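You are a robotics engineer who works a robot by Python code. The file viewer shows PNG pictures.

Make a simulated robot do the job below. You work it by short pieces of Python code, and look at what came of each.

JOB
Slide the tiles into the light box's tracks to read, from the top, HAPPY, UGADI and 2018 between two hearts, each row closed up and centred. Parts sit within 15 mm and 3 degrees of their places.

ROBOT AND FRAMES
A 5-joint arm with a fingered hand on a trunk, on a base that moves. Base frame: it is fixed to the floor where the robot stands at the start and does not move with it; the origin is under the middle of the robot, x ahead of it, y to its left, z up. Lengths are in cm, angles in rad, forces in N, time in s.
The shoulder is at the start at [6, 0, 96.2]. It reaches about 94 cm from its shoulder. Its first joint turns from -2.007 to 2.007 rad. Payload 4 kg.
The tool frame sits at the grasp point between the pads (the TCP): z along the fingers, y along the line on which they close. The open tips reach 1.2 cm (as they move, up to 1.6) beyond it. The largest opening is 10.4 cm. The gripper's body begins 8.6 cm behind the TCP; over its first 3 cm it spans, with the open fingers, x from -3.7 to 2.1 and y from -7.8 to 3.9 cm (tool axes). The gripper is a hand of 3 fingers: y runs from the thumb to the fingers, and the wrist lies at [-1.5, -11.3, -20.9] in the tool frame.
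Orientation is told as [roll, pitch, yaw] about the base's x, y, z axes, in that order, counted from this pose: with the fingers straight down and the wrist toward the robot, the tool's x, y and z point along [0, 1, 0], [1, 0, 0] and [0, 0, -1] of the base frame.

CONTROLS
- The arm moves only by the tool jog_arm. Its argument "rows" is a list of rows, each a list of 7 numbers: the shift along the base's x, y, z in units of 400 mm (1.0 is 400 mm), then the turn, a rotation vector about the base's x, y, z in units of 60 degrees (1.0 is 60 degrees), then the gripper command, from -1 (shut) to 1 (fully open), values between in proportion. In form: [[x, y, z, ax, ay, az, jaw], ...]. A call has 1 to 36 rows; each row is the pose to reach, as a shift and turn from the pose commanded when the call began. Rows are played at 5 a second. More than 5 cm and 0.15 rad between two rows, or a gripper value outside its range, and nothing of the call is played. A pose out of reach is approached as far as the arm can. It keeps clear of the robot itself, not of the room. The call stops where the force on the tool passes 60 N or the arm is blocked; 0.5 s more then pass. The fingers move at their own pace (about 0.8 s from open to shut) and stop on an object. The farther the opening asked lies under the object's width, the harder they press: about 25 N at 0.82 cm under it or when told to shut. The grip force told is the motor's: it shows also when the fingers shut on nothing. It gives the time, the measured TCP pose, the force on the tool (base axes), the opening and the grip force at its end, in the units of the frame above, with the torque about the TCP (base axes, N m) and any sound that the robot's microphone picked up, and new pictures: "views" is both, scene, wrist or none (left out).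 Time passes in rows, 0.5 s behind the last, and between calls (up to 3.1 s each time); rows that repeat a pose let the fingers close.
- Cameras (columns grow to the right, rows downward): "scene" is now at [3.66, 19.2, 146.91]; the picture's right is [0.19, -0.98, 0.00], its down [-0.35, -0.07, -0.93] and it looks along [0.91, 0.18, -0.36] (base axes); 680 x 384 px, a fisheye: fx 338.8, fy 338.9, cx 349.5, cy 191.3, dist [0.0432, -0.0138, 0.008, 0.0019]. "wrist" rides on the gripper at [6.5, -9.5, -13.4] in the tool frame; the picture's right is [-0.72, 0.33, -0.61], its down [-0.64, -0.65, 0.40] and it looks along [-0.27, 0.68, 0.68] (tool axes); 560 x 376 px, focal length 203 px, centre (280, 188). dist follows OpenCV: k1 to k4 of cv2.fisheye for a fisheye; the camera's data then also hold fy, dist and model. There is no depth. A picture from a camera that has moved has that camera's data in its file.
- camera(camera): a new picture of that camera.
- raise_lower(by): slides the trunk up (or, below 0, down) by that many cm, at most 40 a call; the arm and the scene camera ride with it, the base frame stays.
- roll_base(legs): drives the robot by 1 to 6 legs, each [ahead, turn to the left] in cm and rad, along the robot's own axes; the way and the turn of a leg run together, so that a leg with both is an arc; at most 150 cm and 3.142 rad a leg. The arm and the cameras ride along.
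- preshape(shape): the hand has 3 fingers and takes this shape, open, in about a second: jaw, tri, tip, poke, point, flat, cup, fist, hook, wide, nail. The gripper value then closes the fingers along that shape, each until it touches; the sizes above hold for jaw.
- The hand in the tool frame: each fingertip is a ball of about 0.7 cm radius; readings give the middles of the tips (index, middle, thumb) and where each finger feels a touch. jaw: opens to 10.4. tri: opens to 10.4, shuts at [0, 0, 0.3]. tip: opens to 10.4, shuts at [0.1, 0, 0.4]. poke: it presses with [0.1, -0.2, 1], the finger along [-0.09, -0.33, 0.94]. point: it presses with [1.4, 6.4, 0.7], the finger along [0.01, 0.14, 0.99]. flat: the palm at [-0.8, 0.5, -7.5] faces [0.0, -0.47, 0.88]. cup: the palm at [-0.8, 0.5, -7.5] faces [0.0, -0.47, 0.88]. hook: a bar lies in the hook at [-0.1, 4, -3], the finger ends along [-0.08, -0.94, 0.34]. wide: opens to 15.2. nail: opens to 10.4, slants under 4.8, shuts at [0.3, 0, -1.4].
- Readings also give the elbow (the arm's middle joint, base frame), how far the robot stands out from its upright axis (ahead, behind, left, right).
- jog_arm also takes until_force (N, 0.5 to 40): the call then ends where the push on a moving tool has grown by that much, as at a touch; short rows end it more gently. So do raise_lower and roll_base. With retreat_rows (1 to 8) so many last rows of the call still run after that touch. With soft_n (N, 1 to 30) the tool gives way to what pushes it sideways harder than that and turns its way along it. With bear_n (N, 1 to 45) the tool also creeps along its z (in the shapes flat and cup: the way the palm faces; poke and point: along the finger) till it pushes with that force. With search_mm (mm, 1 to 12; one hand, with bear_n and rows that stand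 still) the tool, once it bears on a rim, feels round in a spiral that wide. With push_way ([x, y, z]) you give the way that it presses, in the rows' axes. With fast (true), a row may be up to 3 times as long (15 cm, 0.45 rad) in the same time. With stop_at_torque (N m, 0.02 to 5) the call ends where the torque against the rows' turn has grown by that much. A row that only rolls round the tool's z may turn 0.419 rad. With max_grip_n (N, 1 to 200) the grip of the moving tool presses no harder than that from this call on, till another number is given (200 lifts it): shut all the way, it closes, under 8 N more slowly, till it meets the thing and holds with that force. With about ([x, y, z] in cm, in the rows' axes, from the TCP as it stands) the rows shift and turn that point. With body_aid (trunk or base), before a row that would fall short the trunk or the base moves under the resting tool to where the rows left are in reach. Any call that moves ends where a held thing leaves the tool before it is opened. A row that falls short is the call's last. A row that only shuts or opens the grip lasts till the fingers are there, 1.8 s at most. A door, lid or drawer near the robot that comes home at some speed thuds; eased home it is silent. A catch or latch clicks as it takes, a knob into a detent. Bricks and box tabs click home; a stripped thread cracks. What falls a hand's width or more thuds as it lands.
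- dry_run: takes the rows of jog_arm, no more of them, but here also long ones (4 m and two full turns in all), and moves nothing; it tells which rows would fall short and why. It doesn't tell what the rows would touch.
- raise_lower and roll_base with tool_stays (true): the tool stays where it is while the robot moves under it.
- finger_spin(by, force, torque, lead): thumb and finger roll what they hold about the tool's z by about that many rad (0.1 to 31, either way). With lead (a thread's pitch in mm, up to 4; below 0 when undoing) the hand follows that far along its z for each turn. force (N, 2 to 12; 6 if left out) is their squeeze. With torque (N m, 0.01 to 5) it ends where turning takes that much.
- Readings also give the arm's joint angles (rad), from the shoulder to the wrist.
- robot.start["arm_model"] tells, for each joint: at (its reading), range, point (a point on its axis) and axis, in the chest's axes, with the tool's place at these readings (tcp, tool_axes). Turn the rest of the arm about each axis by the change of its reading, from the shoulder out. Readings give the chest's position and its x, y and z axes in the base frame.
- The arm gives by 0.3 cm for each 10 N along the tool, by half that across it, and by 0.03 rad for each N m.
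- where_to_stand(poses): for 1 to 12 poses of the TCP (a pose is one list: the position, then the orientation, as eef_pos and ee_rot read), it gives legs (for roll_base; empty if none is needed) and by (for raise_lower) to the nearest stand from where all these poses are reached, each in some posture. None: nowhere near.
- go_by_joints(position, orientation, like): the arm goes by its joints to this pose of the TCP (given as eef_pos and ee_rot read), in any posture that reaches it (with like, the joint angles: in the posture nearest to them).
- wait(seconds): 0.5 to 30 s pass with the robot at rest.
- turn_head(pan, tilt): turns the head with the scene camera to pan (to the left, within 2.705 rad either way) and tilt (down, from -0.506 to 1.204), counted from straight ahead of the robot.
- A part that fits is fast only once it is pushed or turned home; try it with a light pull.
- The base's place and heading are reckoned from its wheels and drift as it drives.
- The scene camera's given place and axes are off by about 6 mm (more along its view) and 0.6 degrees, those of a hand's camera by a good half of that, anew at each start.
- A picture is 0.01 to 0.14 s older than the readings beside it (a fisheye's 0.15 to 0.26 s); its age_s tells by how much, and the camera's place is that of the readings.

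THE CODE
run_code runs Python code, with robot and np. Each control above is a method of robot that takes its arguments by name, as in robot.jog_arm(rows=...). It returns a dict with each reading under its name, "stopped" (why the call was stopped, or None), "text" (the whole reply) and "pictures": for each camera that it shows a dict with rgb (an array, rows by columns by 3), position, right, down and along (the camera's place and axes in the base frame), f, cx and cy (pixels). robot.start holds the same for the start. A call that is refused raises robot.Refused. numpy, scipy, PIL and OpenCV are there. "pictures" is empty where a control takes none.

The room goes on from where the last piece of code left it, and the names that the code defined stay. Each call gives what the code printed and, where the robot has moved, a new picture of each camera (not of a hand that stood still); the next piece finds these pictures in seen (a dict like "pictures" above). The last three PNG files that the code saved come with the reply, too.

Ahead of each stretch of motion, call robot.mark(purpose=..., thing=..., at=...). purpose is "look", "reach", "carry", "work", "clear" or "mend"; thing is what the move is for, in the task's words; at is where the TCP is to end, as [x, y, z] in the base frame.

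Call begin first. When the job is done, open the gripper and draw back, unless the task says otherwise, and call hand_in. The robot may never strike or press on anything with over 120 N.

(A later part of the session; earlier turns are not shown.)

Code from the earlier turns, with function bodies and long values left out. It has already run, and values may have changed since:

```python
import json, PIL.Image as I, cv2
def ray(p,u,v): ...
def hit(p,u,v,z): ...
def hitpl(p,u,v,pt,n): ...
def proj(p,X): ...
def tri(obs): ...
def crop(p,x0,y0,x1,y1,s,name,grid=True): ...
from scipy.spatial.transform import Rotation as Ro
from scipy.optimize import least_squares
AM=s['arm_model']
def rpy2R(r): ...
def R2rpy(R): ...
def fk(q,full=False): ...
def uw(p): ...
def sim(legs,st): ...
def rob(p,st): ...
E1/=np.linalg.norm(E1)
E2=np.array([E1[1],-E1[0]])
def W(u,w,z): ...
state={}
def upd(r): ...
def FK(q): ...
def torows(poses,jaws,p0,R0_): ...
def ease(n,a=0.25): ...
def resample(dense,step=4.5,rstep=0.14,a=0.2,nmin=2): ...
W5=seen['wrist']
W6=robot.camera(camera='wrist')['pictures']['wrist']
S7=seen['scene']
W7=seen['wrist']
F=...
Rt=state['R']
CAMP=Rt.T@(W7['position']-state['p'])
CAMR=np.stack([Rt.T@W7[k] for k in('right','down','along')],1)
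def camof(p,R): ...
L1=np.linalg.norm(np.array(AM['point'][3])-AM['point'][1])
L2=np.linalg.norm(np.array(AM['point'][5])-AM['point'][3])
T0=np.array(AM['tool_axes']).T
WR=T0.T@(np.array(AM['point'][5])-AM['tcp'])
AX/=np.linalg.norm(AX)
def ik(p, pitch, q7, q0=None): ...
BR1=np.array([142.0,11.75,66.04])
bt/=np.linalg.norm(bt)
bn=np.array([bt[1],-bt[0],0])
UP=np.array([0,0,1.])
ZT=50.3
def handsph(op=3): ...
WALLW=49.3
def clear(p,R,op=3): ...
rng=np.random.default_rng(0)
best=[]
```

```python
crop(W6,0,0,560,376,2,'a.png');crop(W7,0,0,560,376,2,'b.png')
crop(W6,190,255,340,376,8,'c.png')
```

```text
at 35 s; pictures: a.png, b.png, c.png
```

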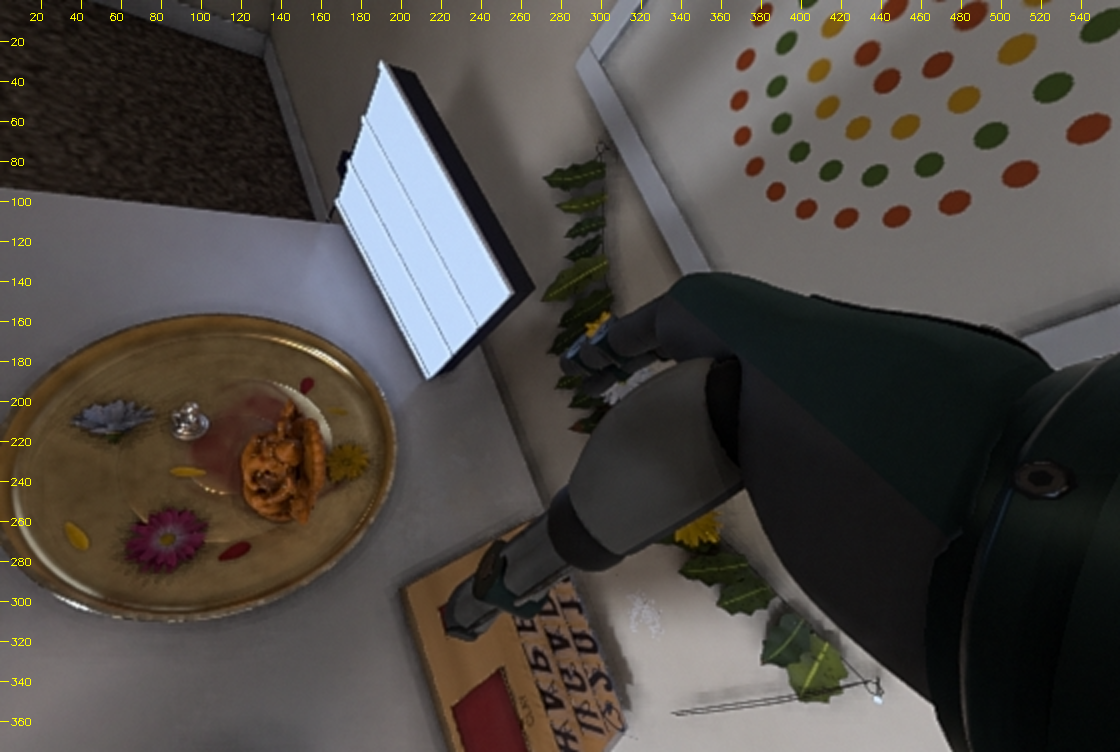

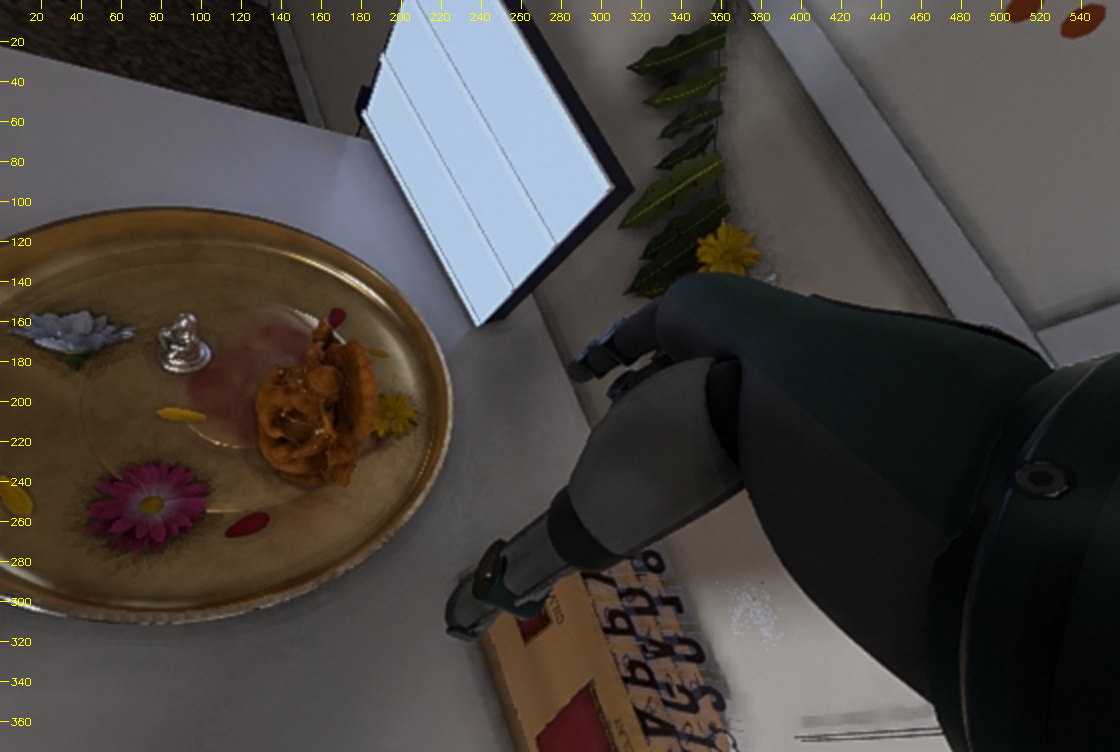

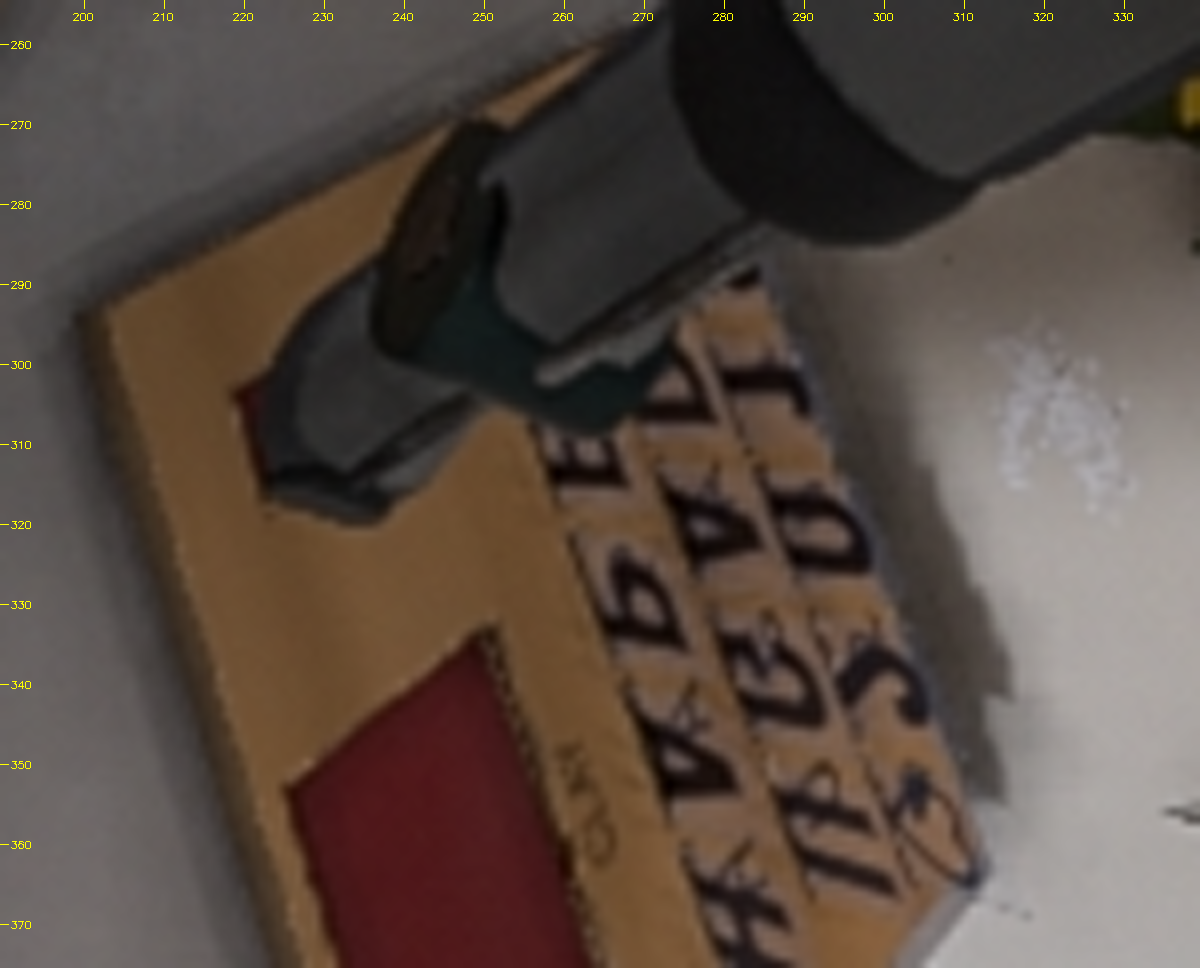

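```python
F={'wallspot':[(W6,322,306),(W7,378,308)],'leaf1':[(W6,271,89),(W7,313,33)],'leaf5':[(W6,271,149),(W7,309,114)],'flower':[(W6,299,163),(W7,363,125)],
'pocket':[(W6,250.5,333),(W7,295,340)],'pocket2':[(W6,225.5,353),(W7,268,369)],'BR':[(W6,214,189.5),(W7,238.4,163.3)],'idolhead':[(W6,148,226),(W7,161,188)],'petal':[(W6,117,275),(W7,123,262)],'frame':[(W6,335,356),(W7,397,369)]}
for k,o in F.items():
    X,e=tri(o);print(k,X,uw(X),e)
for z in (50,50.5,51): print(z,[uw(hit(W6,*q,z)) for q in [(245,180),(272,250),(311,366)]],[uw(hit(W7,*q,z)) for q in [(266,145),(295,210)]])
```

```text
wallspot [122.63 -24.73  60.67] [14.6  46.18] [array([0.1, 1.2]), array([-0.3, -1.6])]
leaf1 [160.44  15.09  75.29] [69.5  45.68] [array([-0.4, -0.4]), array([0.5, 0.6])]
leaf5 [153.54   5.52  65.65] [57.84 47.37] [array([0.1, 0. ]), array([-0. , -0.1])]
flower [142.58   1.65  76.1 ] [47.43 42.19] [array([1.4, 2.3]), array([-1.7, -3.1])]
pocket [113.34 -10.63  53.25] [18.28 29.7 ] [array([0. , 0.1]), array([ 0. , -0.2])]
pocket2 [108.83  -6.05  53.37] [18.44 23.27] [array([-0.2,  0.6]), array([ 0.2, -0.8])]
BR [142.21  11.56  50.5 ] [54.29 35.03] [array([-0.3, -0.2]), array([0.3, 0.3])]
idolhead [121.79  19.87  62.39] [46.08 14.58] [array([-3.3, -0.6]), array([4.6, 1.1])]
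petal [115.19  19.11  51.57] [40.94 10.36] [array([-0.6, -0.1]), array([0.9, 0.1])]
frame [113.94 -31.92  59.33] [ 3.39 44.93] [array([0. , 0.5]), array([-0.1, -0.7])]
50 [array([55.75, 46.97]), array([31.86, 46.46]), array([ 0.18, 43.99])] [array([59.53, 46.83]), array([39.62, 46.87])]
50.5 [array([55.56, 46.58]), array([31.9 , 46.08]), array([ 0.53, 43.63])] [array([59.22, 46.29]), array([39.58, 46.32])]
51 [array([55.38, 46.19]), array([31.95, 45.7 ]), array([ 0.89, 43.28])] [array([58.91, 45.74]), array([39.54, 45.77])]
at 35 s; pictures: none, as the robot has not moved
```

```python
def clear(p,R,op=3):
    out={'box':99,'wall':99,'table':99,'idol':99}
    for c,r_ in handsph(op):
        X=p+R@np.array(c);d=X-BR1;u_,w_=uw(X)
        l=np.array([d@bt-15,d@bn-2.2,X[2]-62]);db=np.linalg.norm(np.maximum(abs(l)-[15,2.4,11.6],0))
        wall=46+u_/55
        dw=min(wall-w_,np.hypot(max(wall-3.5-w_,0),max(66-X[2],0)))
        out['box']=min(out['box'],db-r_);out['wall']=min(out['wall'],dw-r_)
        out['table']=min(out['table'],X[2]-ZT-(3 if (w_<28 or u_<32) else 0)-r_)
        out['idol']=min(out['idol'],np.hypot(max(np.linalg.norm(uw(X)-[46,16])-5,0),max(X[2]-63,0))-r_)
    return {k:round(float(v),1) for k,v in out.items()}
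best=[]
for i in range(90000):
    q=np.array([rng.uniform(-.3,0),rng.uniform(.8,1.6),rng.uniform(.3,1.5),0,rng.uniform(-1.2,1.5)]);q[3]=rng.uniform(1.8,3.1)-q[1]-q[2]
    p,R=FK(q)
    if uw(p)[1]>42 or p[2]>70 or p[2]<53: continue
    c=camof(p,R);d=BR1-c['position'];dist=np.linalg.norm(d)
    if dist>14 or d@c['along']<3:continue
    u,v=proj(c,BR1)[0]
    if not(40<u<330 and 35<v<150 or 40<u<220 and 35<v<330):continue
    cl=clear(p,R)
    if min(cl.values())<2.5:continue
    best.append(((d@bt)/dist/dist,q,p,d@bt,d@bn,d[2],u,v,cl,proj(c,[BR1-[0,0,7.2],BR1-[0,0,14.4],BR1+[0,0,7.2]]).round().tolist()))
best.sort(key=lambda x:-x[0])
for b in best[:10]:print(b[1],uw(b[2]),b[2][2].round(1),np.round(b[3:8],1),b[8],b[9])
```

```text
[-0.15  1.2   1.13 -0.1   1.4 ] [49.24 38.19] 54.6 [  8.8   5.5  -3.8  49.4 219.1] {'box': 3.4, 'wall': 4.8, 'table': 2.8, 'idol': 4.8} [[183.0, 269.0], [236.0, 289.0], [-952.0, -157.0]]
[-0.17  1.43  0.39  1.01  1.48] [48.51 35.35] 55.1 [  5.2  -0.9  -6.7 102.8 310.2] {'box': 3.0, 'wall': 4.1, 'table': 2.6, 'idol': 10.0} [[191.0, 261.0], [217.0, 246.0], [1027.0, -209.0]]
[-0.16  1.29  0.71  0.63  1.2 ] [48.75 36.91] 55.3 [  5.2   1.7  -6.7 101.3 232.1] {'box': 3.2, 'wall': 2.6, 'table': 3.1, 'idol': 9.7} [[189.0, 251.0], [217.0, 257.0], [4000.0, 1068.0]]
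[-0.14  1.19  1.03  0.11  1.13] [48.62 38.61] 55.5 [  7.3   4.8  -5.2  80.2 190.9] {'box': 4.3, 'wall': 2.8, 'table': 3.9, 'idol': 7.7} [[176.0, 259.0], [214.0, 285.0], [-701.0, -359.0]]
[-0.15  1.17  1.    0.4   1.37] [47.54 35.97] 55.2 [  7.7   3.1  -6.5  53.9 236.5] {'box': 4.8, 'wall': 4.8, 'table': 3.0, 'idol': 8.0} [[172.0, 252.0], [213.0, 258.0], [-5948.0, -558.0]]
[-0.14  1.42  0.38  1.08  1.2 ] [46.12 34.74] 55.6 [  5.7   0.3  -7.   45.9 232.2] {'box': 3.5, 'wall': 2.8, 'table': 3.2, 'idol': 10.2} [[154.0, 227.0], [186.0, 225.0], [1275.0, 173.0]]
[-0.15  1.38  0.5   0.87  1.27] [48.24 36.39] 55.5 [  5.1   0.1  -7.1  97.3 267. ] {'box': 2.9, 'wall': 2.5, 'table': 3.1, 'idol': 10.5} [[185.0, 254.0], [212.0, 250.0], [1735.0, 32.0]]
[-0.18  1.18  0.96  0.49  1.41] [48.9  34.32] 55.0 [  6.    3.5  -6.4  93.6 200. ] {'box': 3.9, 'wall': 6.0, 'table': 2.6, 'idol': 6.9} [[191.0, 227.0], [224.0, 237.0], [-13488.0, -3631.0]]
[-0.15  1.17  1.09  0.08  1.36] [48.96 37.91] 56.0 [  8.1   4.5  -6.   89.9 237.6] {'box': 3.6, 'wall': 4.2, 'table': 4.1, 'idol': 6.8} [[193.0, 271.0], [235.0, 284.0], [-626.0, 6.0]]
[-0.17  1.43  0.33  1.27  1.43] [46.27 31.44] 56.3 [  5.1   0.3  -7.2  58.4 228.6] {'box': 2.9, 'wall': 5.8, 'table': 3.6, 'idol': 7.9} [[154.0, 208.0], [182.0, 202.0], [1177.0, -11.0]]
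at 35 s; pictures: none, as the robot has not moved
```

```python
def jv(op): return float(np.clip(op/10.4*2-1,-1,1))
state['jaw']=1.0
def jpath(qs,n=40):
    qs=np.array(qs,float)
    if len(qs)==2: return [qs[0]+(qs[1]-qs[0])*f for f in np.linspace(0,1,n)]
    from scipy.interpolate import PchipInterpolator
    d=np.r_[0,np.cumsum([max(np.linalg.norm(FK(a)[0]-FK(b)[0])/4.5,Ro.from_matrix(FK(a)[1]@FK(b)[1].T).magnitude()/.14,.3) for a,b in zip(qs[:-1],qs[1:])])]
    return list(PchipInterpolator(d,qs)(np.linspace(0,d[-1],n*(len(qs)-1))))
def minclear(qp,op=3):
    cs=[clear(*FK(q),op) for q in qp];return {k:min(c[k] for c in cs) for k in cs[0]}
def play(qp,jaw=None,step=4.5,rstep=.14,**kw):
    dense=[FK(q) for q in qp];poses,fr=resample(dense,step,rstep)
    j0=state['jaw'];j1=j0 if jaw is None else jaw
    rows=torows(poses,j0+(j1-j0)*np.minimum(1,fr*1.5),*dense[0])
    r=upd(robot.jog_arm(rows=rows,**kw));state['jaw']=j1
    print(len(rows),'rows; stopped:',r['stopped'],'| err',state['p']-dense[-1][0],Ro.from_matrix(state['R']@dense[-1][1].T).as_rotvec().round(3),'F',r['force'],'op',r['opening'],'t',r['time'])
    return r
VIEWS=[]
def snap(name,cam='wrist'):
    r=robot.camera(camera=cam);p=dict(r['pictures'][cam]);p['name']=name;p['tp']=state['p'].copy();p['tR']=state['R'].copy();p['q']=state['q'].copy();VIEWS.append(p);return p
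qL=np.array([-0.15,1.16,1.0,0.40,1.35])
qM,e=ik(W(46,31,66),2.5,0.6);print(qM,e)
print(uw(FK(qL)[0]),FK(qL)[0],minclear(jpath([state['q'],qM]),8),minclear(jpath([qM,qL])))
robot.mark(purpose='look',thing="the light box's track mouths",at=[float(x) for x in FK(qL)[0]])
r=play(jpath([state['q'],qM]),jv(3))
W8=snap('W8');print(r['fingertips'])
crop(W8,0,0,560,376,2,'a.png')
```

```text
[-0.18  0.85  1.26  0.4   0.6 ] 9.790979826872291e-12
[47.53 35.98] [138.19   6.03  55.51] {'box': 6.8, 'wall': 4.2, 'table': 12.0, 'idol': 5.1} {'box': 4.9, 'wall': 4.0, 'table': 3.3, 'idol': 7.5}
6 rows; stopped: None | err [ 0.01 -0.19  0.29] [ 0.  0. -0.] F [0.1, -0.2, 0.2] op 3.2 t 37.2
[[0.0, 1.87, 0.34], [-0.91, -0.37, -4.76], [-0.02, -2.62, 0.34]]
at 37 s; pictures: scene, wrist, a.png
```

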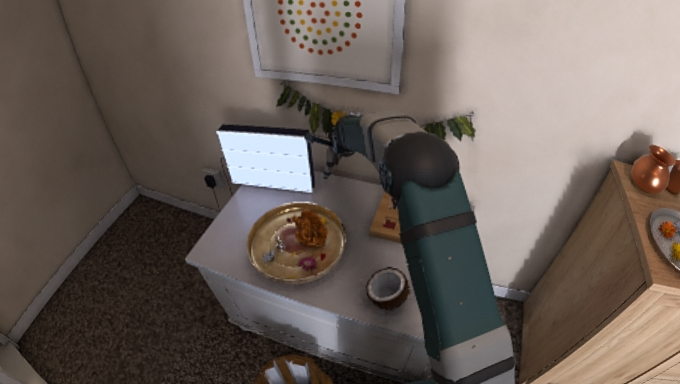

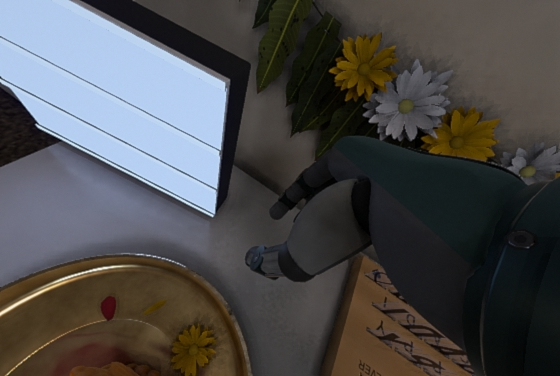

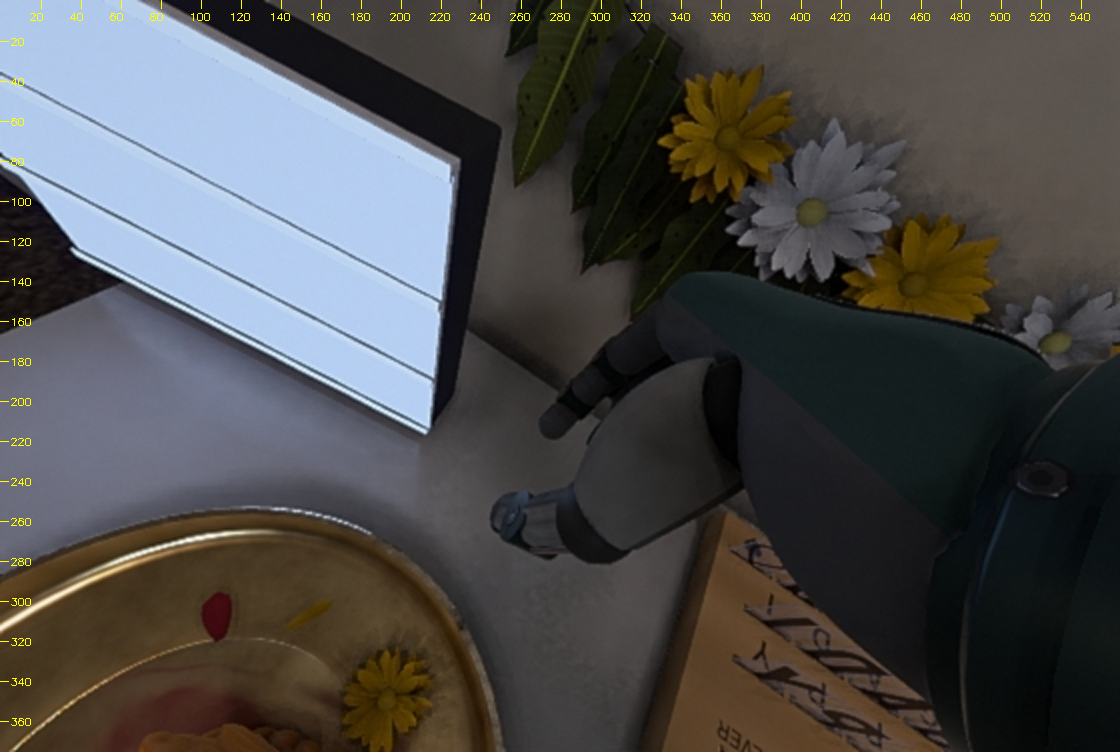

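```python
print(proj(W8,[BR1,[142.21,11.56,50.5]]))
r=play(jpath([state['q'],qL]),step=3.5)
W9=snap('W9')
crop(W9,0,130,280,330,5,'a.png')
crop(W8,190,60,260,230,7,'b.png')
```

```text
[[220.79 150.66]
 [214.87 215.65]]
7 rows; stopped: None | err [ 0.28 -0.07  0.05] [ 0.  0. -0.] F [-0.8, -0.5, 0.6] op 3.09 t 39.0
at 39 s; pictures: scene, wrist, a.png, b.png
```

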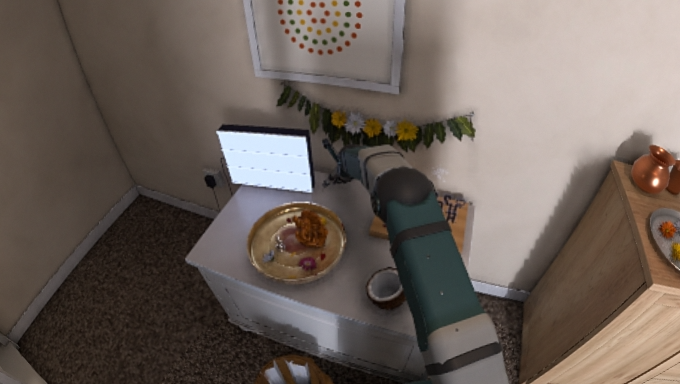

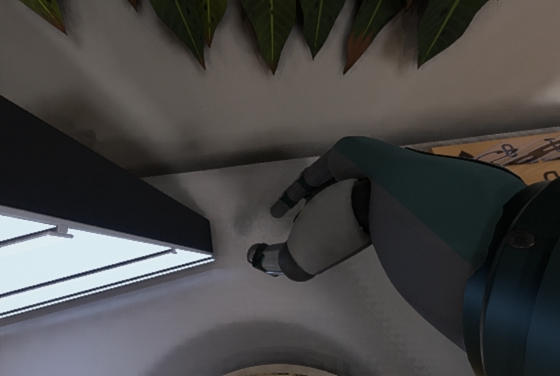

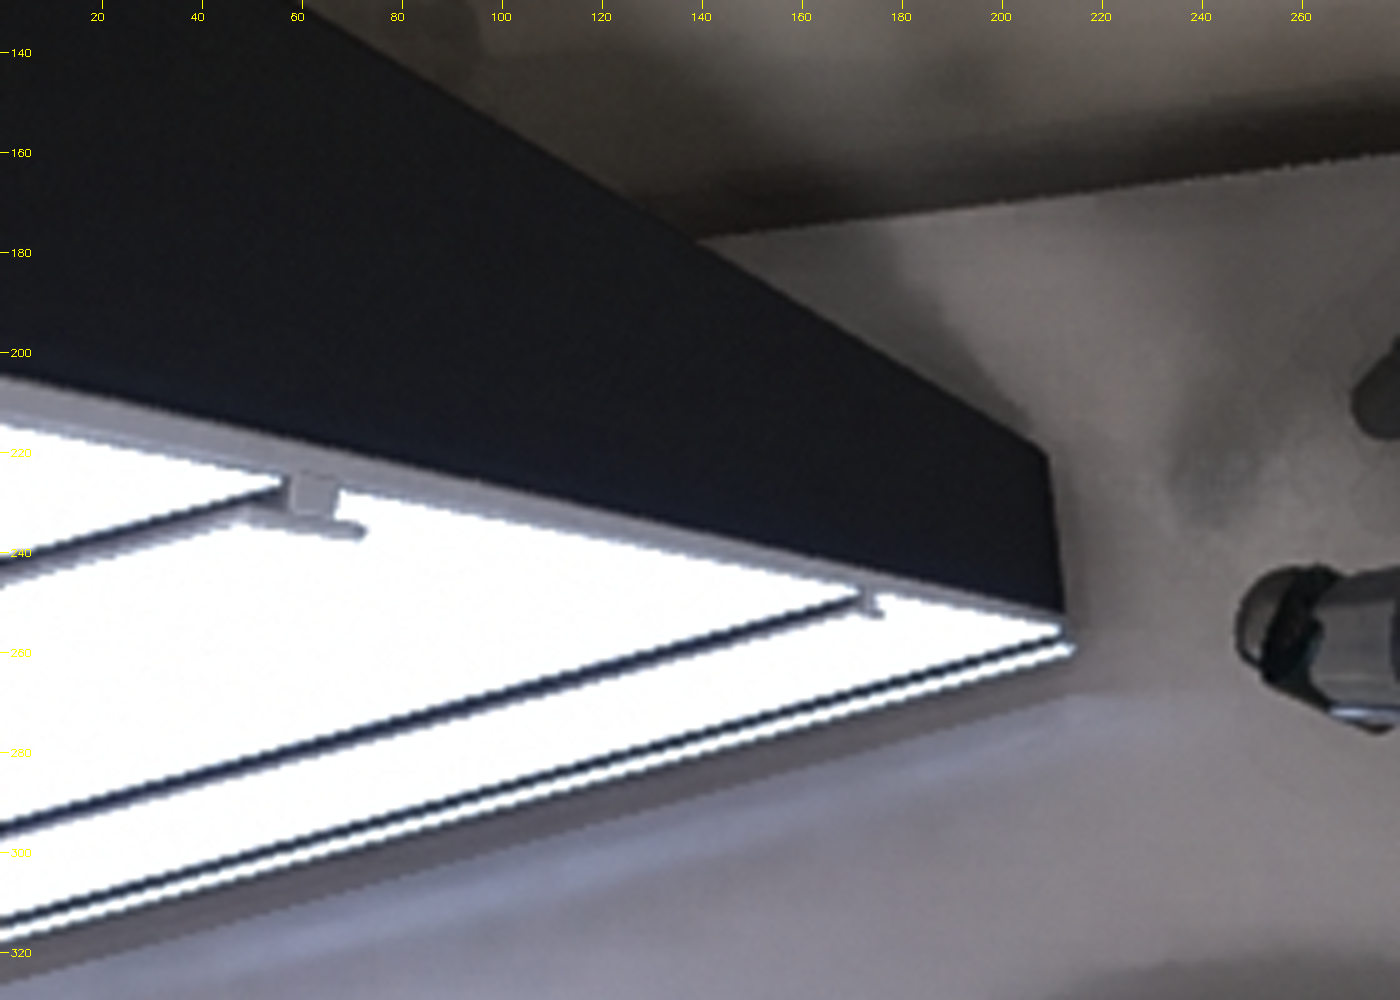

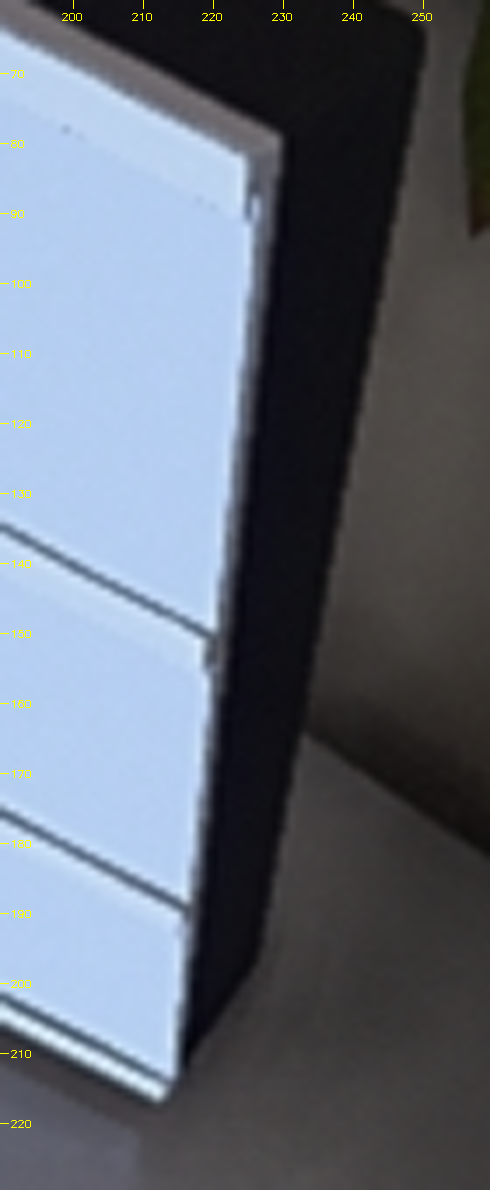

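```python
crop(W9,35,205,95,250,20,'a.png')
crop(W9,160,210,225,270,18,'b.png')
def rect(p,O,a,b,ra,rb,s,name=None,tick=1):
    A,B=np.meshgrid(np.arange(ra[0],ra[1],1/s),np.arange(rb[1],rb[0],-1/s))
    X=O+A[...,None]*a+B[...,None]*b
    uv=proj(p,X.reshape(-1,3)).reshape(A.shape+(2,)).astype(np.float32)
    im=cv2.remap(p['rgb'],uv[...,0],uv[...,1],cv2.INTER_CUBIC)
    if name:
        o=im.copy()
        for x in np.arange(np.ceil(ra[0]/tick)*tick,ra[1],tick):
            X_=int((x-ra[0])*s);cv2.line(o,(X_,0),(X_,8),(255,0,0),1);cv2.putText(o,'%g'%round(x,2),(X_-8,20),0,.4,(255,60,60),1)
        for y in np.arange(np.ceil(rb[0]/tick)*tick,rb[1],tick):
            Y_=int((rb[1]-y)*s);cv2.line(o,(0,Y_),(8,Y_),(255,0,0),1);cv2.putText(o,'%g'%round(y,2),(10,Y_+4),0,.4,(255,60,60),1)
        I.fromarray(o).save(name)
    return im
_=rect(W9,BR1,bn,UP,(-1.2,1.6),(-1.6,1.2),300,'c.png',0.2)
```

```text
at 39 s; pictures: a.png, b.png, c.png
```

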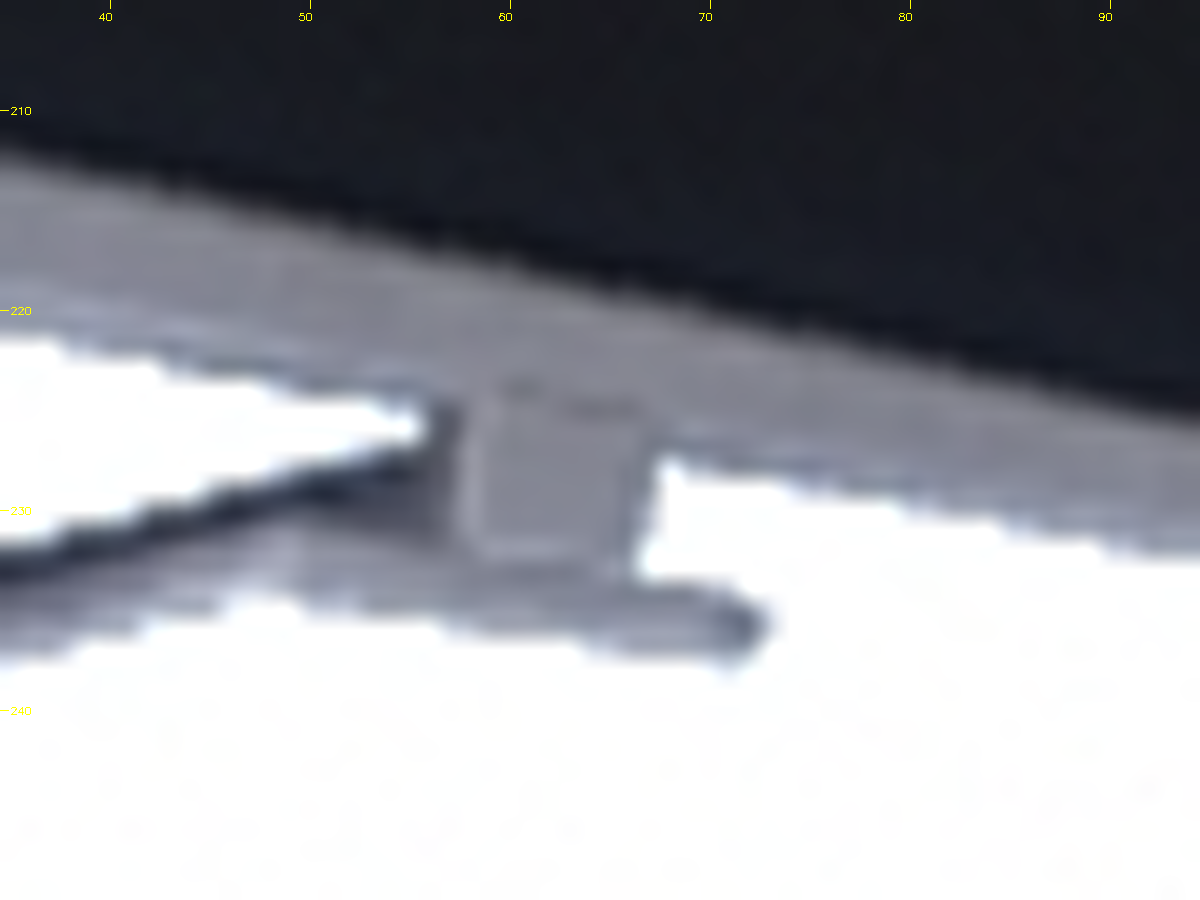

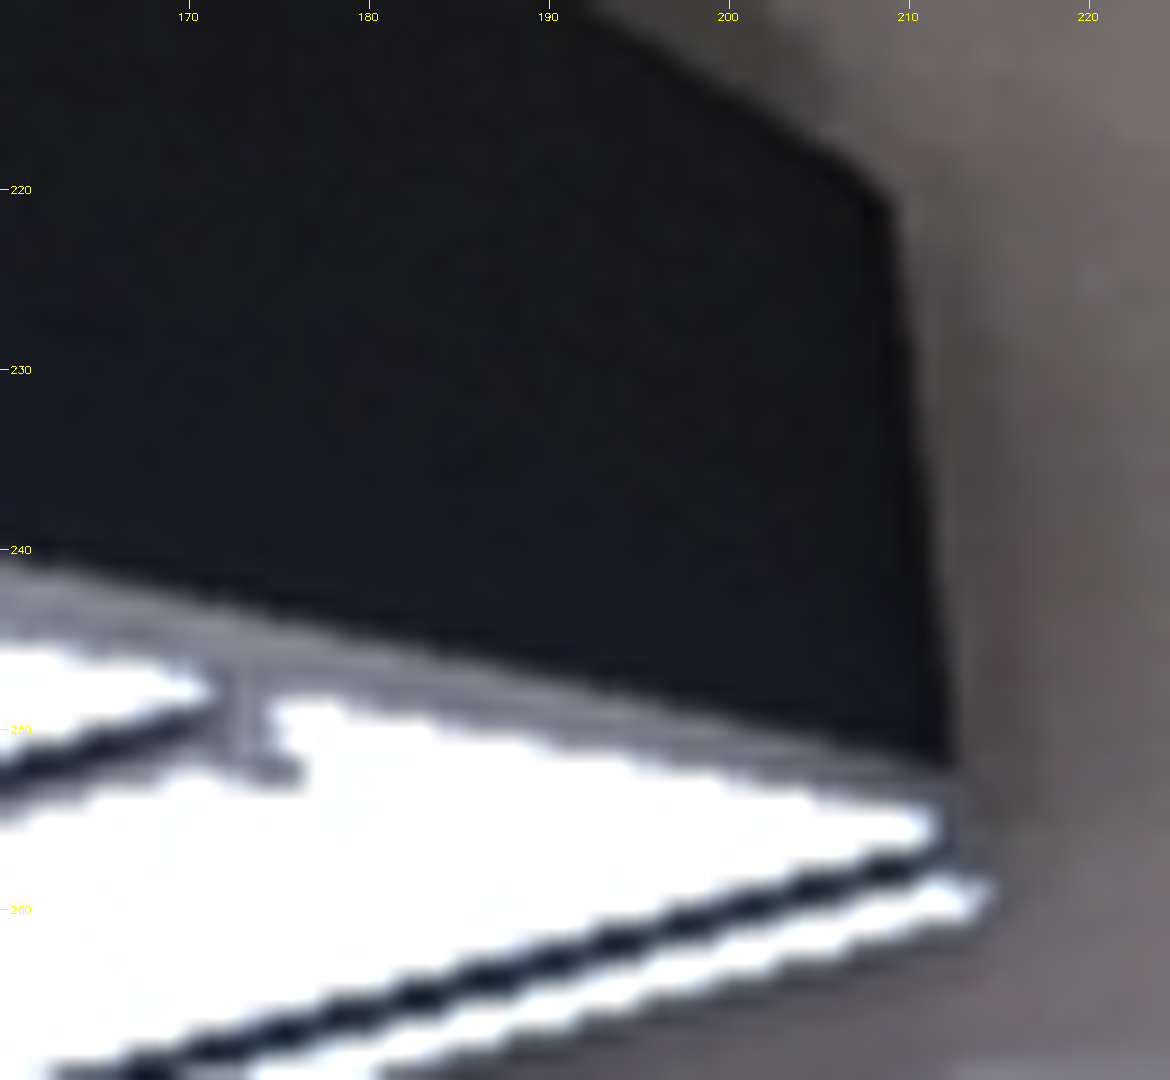

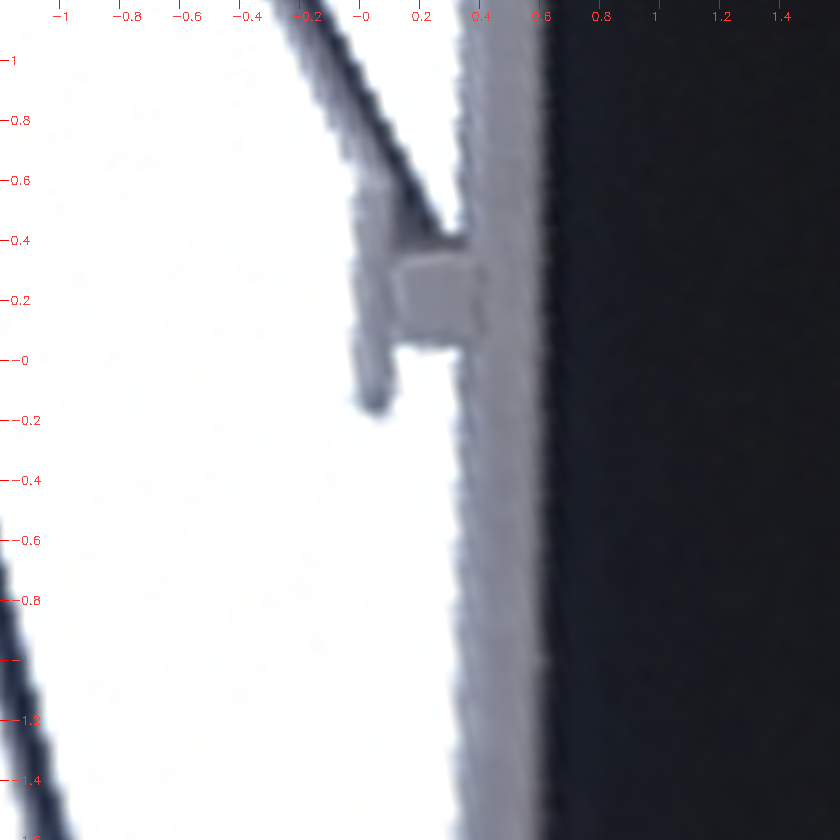

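```python
crop(W8,320,245,480,376,8,'a.png')
crop(W5,90,145,240,280,8,'b.png')
ZB=53.0
for z in (52.5,53,53.5):
    print(z,[uw(hit(W5,*q,z)) for q in [(15.5,219.5),(152,325),(223,240),(135,158)]],uw(hit(W6,202.5,293,z)),uw(hit(W8,361.5,255,z)))
X,e=tri([(W5,15.5,219.5),(W6,202.5,293)]);print(X,uw(X),e)
X,e=tri([(W5,135,158),(W8,361.5,255)]);print(X,uw(X),e)
print([uw(hit(W5,*q,ZB)) for q in [(170,253),(184,265),(183,241),(196,251),(201,237),(214,246),(101,193),(114,206)]])
cc=dict(position=CAMP,right=CAMR[:,0],down=CAMR[:,1],along=CAMR[:,2],f=202.7,cx=280.,cy=188.)
print(proj(cc,[[0,1.87,.34],[-.02,-2.62,.34],[-0.05,5.81,0.22],[0.01,-5.91,0.13]]))
crop(W8,235,185,305,285,10,'c.png')
```

```text
52.5 [array([31.78, 22.67]), array([ 4.33, 22.18]), array([ 3.93, 42.77]), array([31.77, 43.17])] [30.89 23.02] [30.26 43.15]
53 [array([31.59, 22.65]), array([ 4.42, 22.15]), array([ 4.02, 42.54]), array([31.58, 42.93])] [30.95 22.85] [30.54 42.8 ]
53.5 [array([31.4 , 22.62]), array([ 4.51, 22.13]), array([ 4.12, 42.31]), array([31.38, 42.7 ])] [31.01 22.69] [30.81 42.45]
[117.11   3.58  54.16] [31.11 22.53] [array([-0.2,  0.4]), array([ 0.2, -0.3])]
[131.28 -10.14  54.06] [31.11 42.25] [array([-0.5,  0.6]), array([ 0.3, -1. ])]
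[array([11.09, 32.77]), array([ 7.22, 32.72]), array([10.91, 36.23]), array([ 7.27, 36.42]), array([ 8.57, 39.5 ]), array([ 4.82, 39.94]), array([28.64, 33.09]), array([25.25, 32.81])]
[[279.39 214.08]
 [260.58 256.98]
 [292.65 186.46]
 [242.39 300.4 ]]
at 39 s; pictures: a.png, b.png, c.png
```

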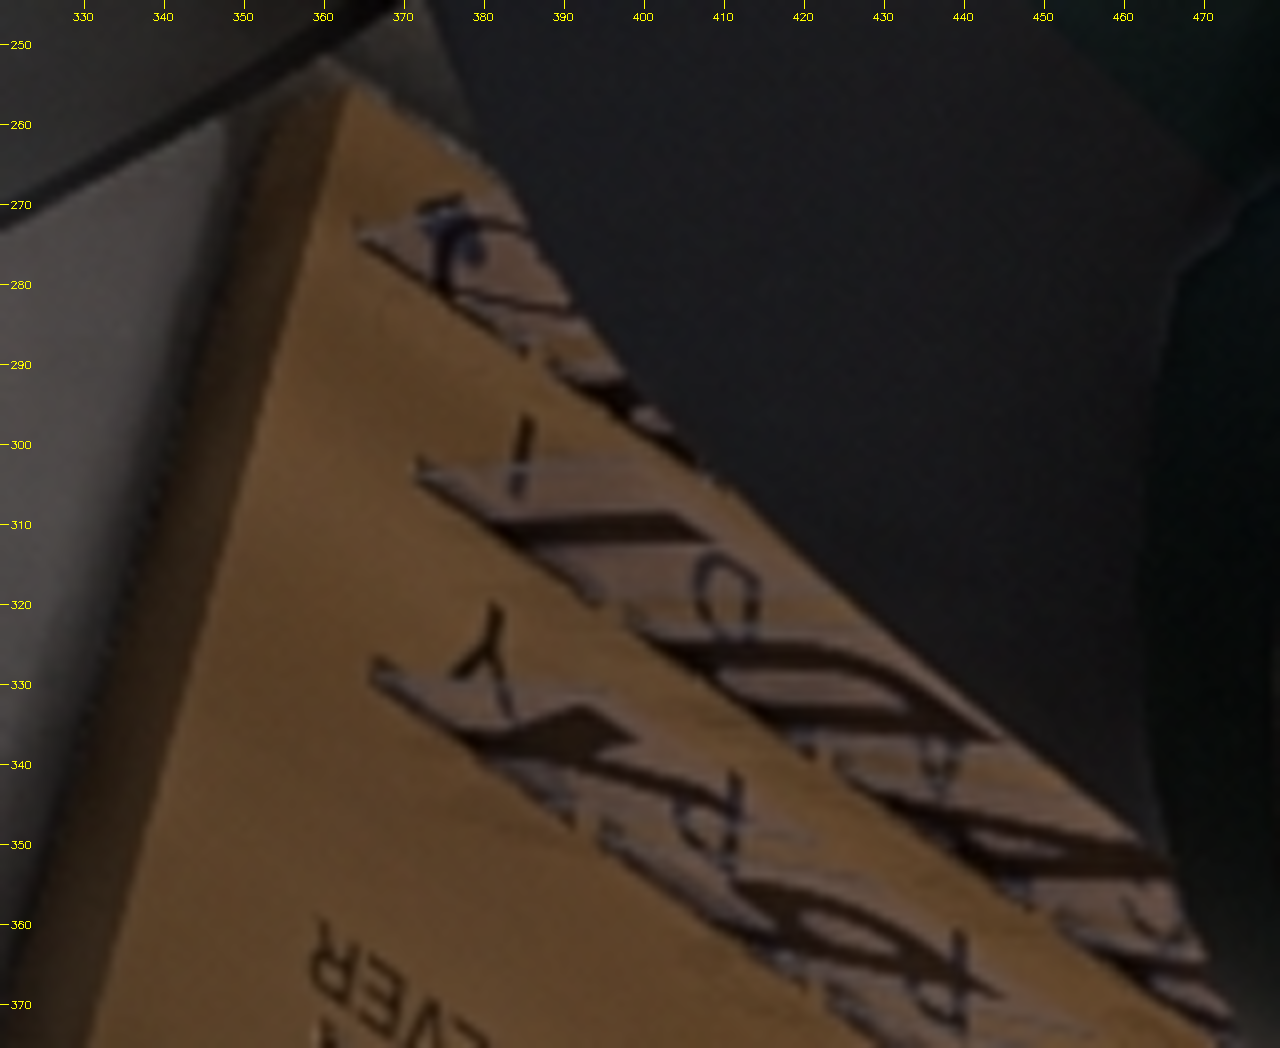

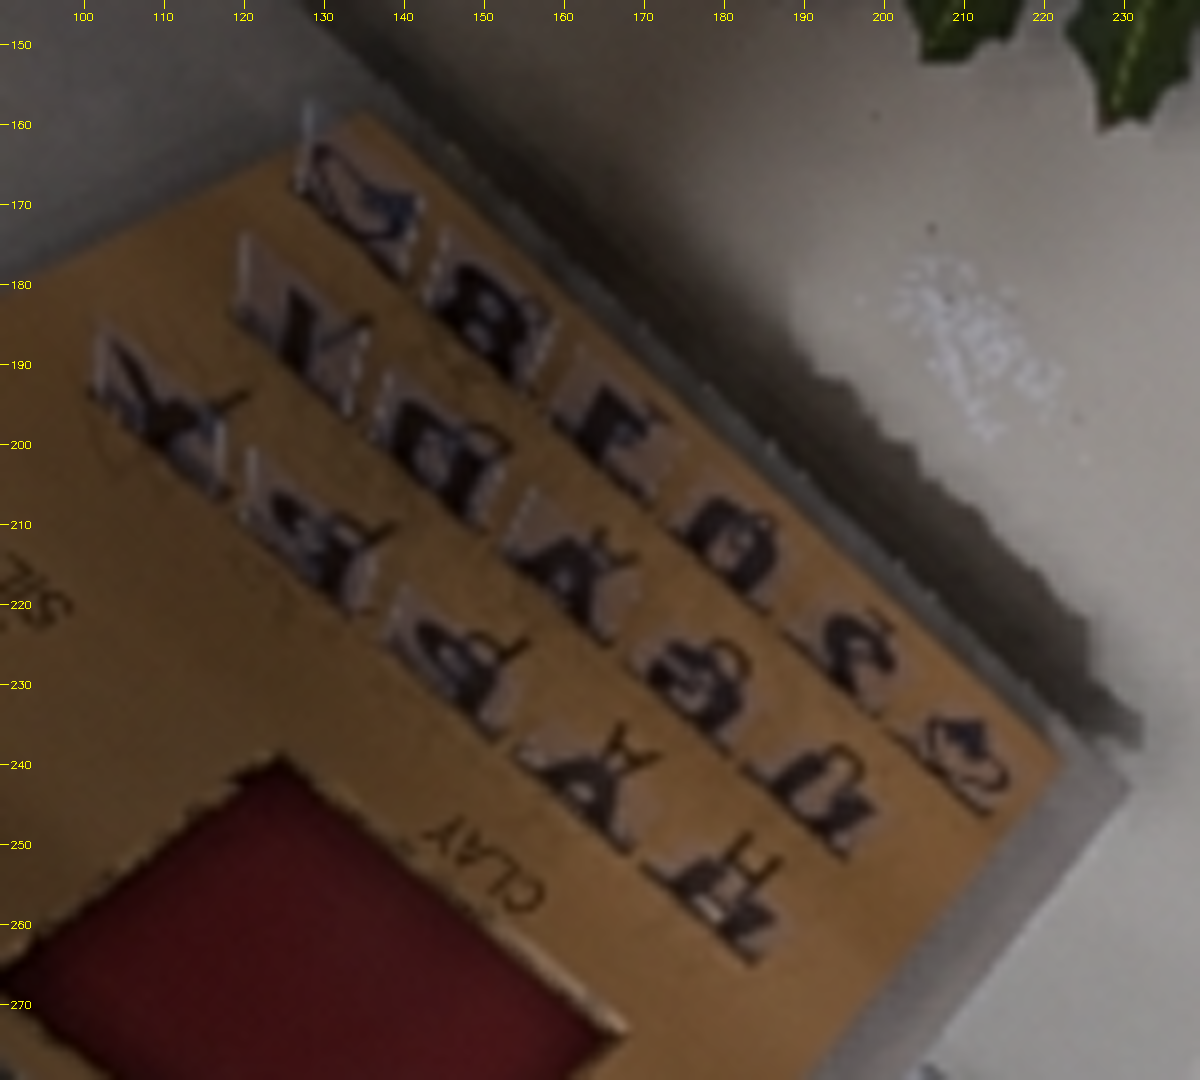

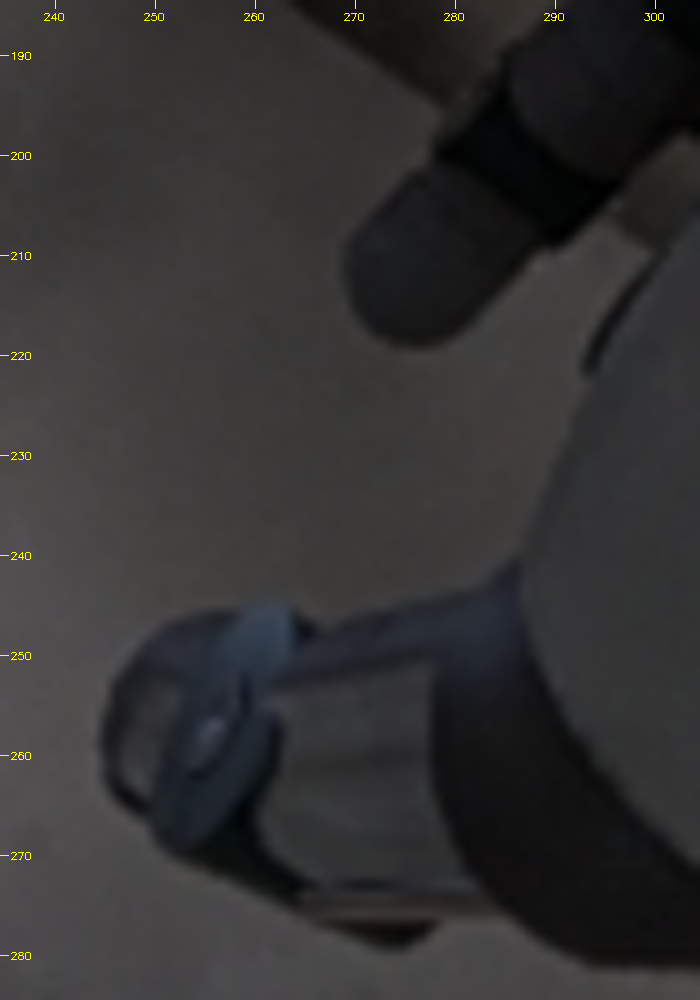

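```python
U3=np.r_[E1,0];W3=np.r_[E2,0]
def clear(p,R,op=3):
    out={'box':99,'wall':99,'table':99,'idol':99}
    for c,r_ in handsph(op):
        X=p+R@np.array(c);d=X-BR1;u_,w_=uw(X)
        l=np.array([d@bt-15,d@bn-2.2,X[2]-62]);db=np.linalg.norm(np.maximum(abs(l)-[15,2.4,11.6],0))
        wall=45.5+u_/40
        dw=min(wall-w_,np.hypot(max(wall-3.0-w_,0),max(66-X[2],0)))
        out['box']=min(out['box'],db-r_);out['wall']=min(out['wall'],dw-r_)
        top=58.3 if (u_<31 and w_>31) else 54 if u_<32 else 53 if w_<28 else ZT
        if u_<28 and w_<21: top=57
        out['table']=min(out['table'],X[2]-top-r_)
        out['idol']=min(out['idol'],np.hypot(max(np.linalg.norm(uw(X)-[46,16])-5,0),max(X[2]-63,0))-r_)
    return {k:round(float(v),1) for k,v in out.items()}
def minrot(a,b):
    v=np.cross(a,b);s_=np.linalg.norm(v);return Ro.from_rotvec(v/max(s_,1e-12)*np.arctan2(s_,a@b)).as_matrix()
def cock(R,nb=-W3):
    # nb: tile's back normal (thumb -> index). returns cock angle, pitch part, yaw part, spin phi (fingers toward tile's left)
    y=R[:,1];R2=minrot(y,nb)@R;left=np.cross(nb,-UP)
    return np.degrees([np.arccos(y@nb),np.arcsin(-y[2]),np.arcsin(y@left),np.arctan2(R2[:,2]@left,-R2[2,2])])
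for nm,pt in [('H',W(10.4,32.7,57)),('Y',W(27.9,32.8,57)),('U',W(10.4,36.2,57)),('I',W(27.9,36.3,57)),('h1',W(8.2,39.6,57)),('h2',W(30,39.7,57))]:
  for pitch in (3.15,3.3,3.45,3.6):
    for q7 in (-3.0,-2.8,-2.6):
        q,e=ik(pt,pitch,q7);p,R=FK(q);cl=clear(p,R,1.5)
        if cl['wall']>-0.5 and cl['wall']<4:print(nm,q,round(e,2),cock(R).round(0),cl['wall'],uw(p+R@WR).round(1),(p+R@WR)[2].round(0))
```

```text
H [ 0.25  1.07  1.    1.38 -3.  ] 0.0 [20. 19.  3.  2.] 1.5 [13.  36.3] 80.0
H [ 0.24  1.09  0.97  1.39 -2.8 ] 0.0 [21. 20. -6.  7.] 1.2 [13.8 36.6] 80.0
H [ 0.24  1.11  0.93  1.41 -2.6 ] 0.0 [ 26.  21. -14.  13.] 0.8 [14.4 37. ] 80.0
Y [-0.01  1.35  0.46  1.64 -3.  ] 0.0 [26. 19. 17. -1.] 2.1 [31.4 35.6] 80.0
Y [-0.02  1.42  0.33  1.7  -2.8 ] 0.0 [22. 20.  8.  5.] 2.6 [32.2 35.7] 80.0
Y [-0.03  1.48  0.21  1.76 -2.6 ] 0.41 [21. 21. -0. 10.] 2.8 [32.7 35.6] 80.0
Y [-0.01  1.48  0.21  1.9  -3.  ] 2.93 [21. 11. 18.  2.] 2.3 [31.7 36. ] 80.0
Y [-0.02  1.49  0.21  1.9  -2.8 ] 3.33 [15. 12. 10.  8.] 2.6 [32.3 35.7] 79.0
Y [-0.03  1.49  0.21  1.89 -2.6 ] 3.83 [14. 14.  1. 13.] 2.9 [32.9 35.5] 79.0
U [ 0.26  1.06  1.01  1.23 -3.  ] 0.0 [28. 28.  2.  1.] 1.5 [12.4 36.3] 81.0
U [ 0.25  1.08  0.98  1.24 -2.8 ] 0.0 [29. 28. -7.  5.] 1.2 [13.1 36.7] 81.0
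U [ 0.25  1.1   0.93  1.26 -2.6 ] 0.0 [ 34.  29. -16.  10.] 0.7 [13.7 37.1] 81.0
I [ 0.01  1.11  0.93  1.11 -3.  ] 0.0 [39. 37. 13. -5.] 3.1 [28.5 32.7] 81.0
I [ 0.01  1.31  0.53  1.46 -3.  ] 0.0 [32. 28. 14. -3.] 0.9 [29.9 35.9] 81.0
I [ 0.    1.36  0.43  1.51 -2.8 ] 0.0 [29. 28.  6.  2.] 2.1 [30.7 36.1] 81.0
I [-0.01  1.47  0.21  1.61 -2.6 ] 0.13 [29. 29. -3.  6.] 2.0 [31.3 36.2] 81.0
I [ 0.01  1.47  0.21  1.76 -3.  ] 2.7 [26. 19. 16. -0.] 1.1 [30.3 36.7] 80.0
I [-0.    1.47  0.21  1.76 -2.8 ] 3.12 [22. 20.  7.  5.] 1.9 [30.9 36.4] 80.0
I [-0.01  1.48  0.21  1.76 -2.6 ] 3.64 [22. 21. -1. 10.] 2.1 [31.5 36.2] 80.0
I [ 0.01  1.48  0.21  1.9  -3.  ] 6.16 [20. 11. 17.  2.] 1.6 [30.4 36.6] 80.0
I [-0.    1.49  0.21  1.9  -2.8 ] 6.56 [15. 12.  8.  8.] 2.0 [31.1 36.3] 80.0
I [-0.01  1.49  0.21  1.9  -2.6 ] 7.06 [14. 14. -0. 14.] 2.2 [31.6 36.1] 79.0
h1 [ 0.3   1.05  1.04  1.06 -3.  ] 0.0 [37. 37. -1.  1.] 1.2 [ 9.8 36.3] 81.0
h1 [ 0.3   1.07  1.01  1.08 -2.8 ] 0.0 [ 38.  37. -10.   4.] 1.1 [10.5 36.7] 81.0
h1 [ 0.29  1.09  0.96  1.1  -2.6 ] 0.0 [ 42.  37. -18.   8.] 0.6 [11.  37.1] 81.0
h2 [ 0.    1.35  0.44  1.35 -3.  ] 0.0 [39. 37. 13. -5.] -0.3 [30.6 36.1] 81.0
h2 [-0.01  1.45  0.26  1.44 -2.8 ] 0.0 [37. 37.  4. -1.] 1.0 [31.3 36.2] 81.0
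h2 [-0.01  1.47  0.21  1.46 -2.6 ] 0.53 [37. 37. -5.  2.] 2.3 [31.8 36. ] 81.0
h2 [ 0.    1.47  0.21  1.62 -3.  ] 3.09 [32. 28. 15. -3.] 0.3 [30.8 36.5] 81.0
h2 [-0.01  1.47  0.21  1.62 -2.8 ] 3.53 [29. 28.  6.  2.] 1.9 [31.4 36.2] 81.0
h2 [-0.02  1.47  0.21  1.62 -2.6 ] 4.07 [29. 29. -3.  6.] 2.3 [31.9 36. ] 81.0
h2 [-0.    1.47  0.21  1.76 -3.  ] 6.64 [26. 19. 16. -0.] 1.4 [30.9 36.4] 81.0
h2 [-0.01  1.47  0.21  1.76 -2.8 ] 7.06 [22. 20.  8.  5.] 2.2 [31.5 36.1] 80.0
h2 [-0.02  1.48  0.21  1.76 -2.6 ] 7.58 [21. 21. -1. 10.] 2.4 [32.  35.9] 80.0
h2 [-0.    1.48  0.21  1.9  -3.  ] 10.11 [21. 11. 17.  2.] 1.9 [31.  36.4] 80.0
h2 [-0.01  1.48  0.21  1.9  -2.8 ] 10.5 [15. 12.  9.  8.] 2.2 [31.7 36.1] 80.0
h2 [-0.02  1.49  0.21  1.9  -2.6 ] 11.0 [14. 14.  0. 14.] 2.5 [32.2 35.8] 79.0
at 39 s; pictures: none, as the robot has not moved
```

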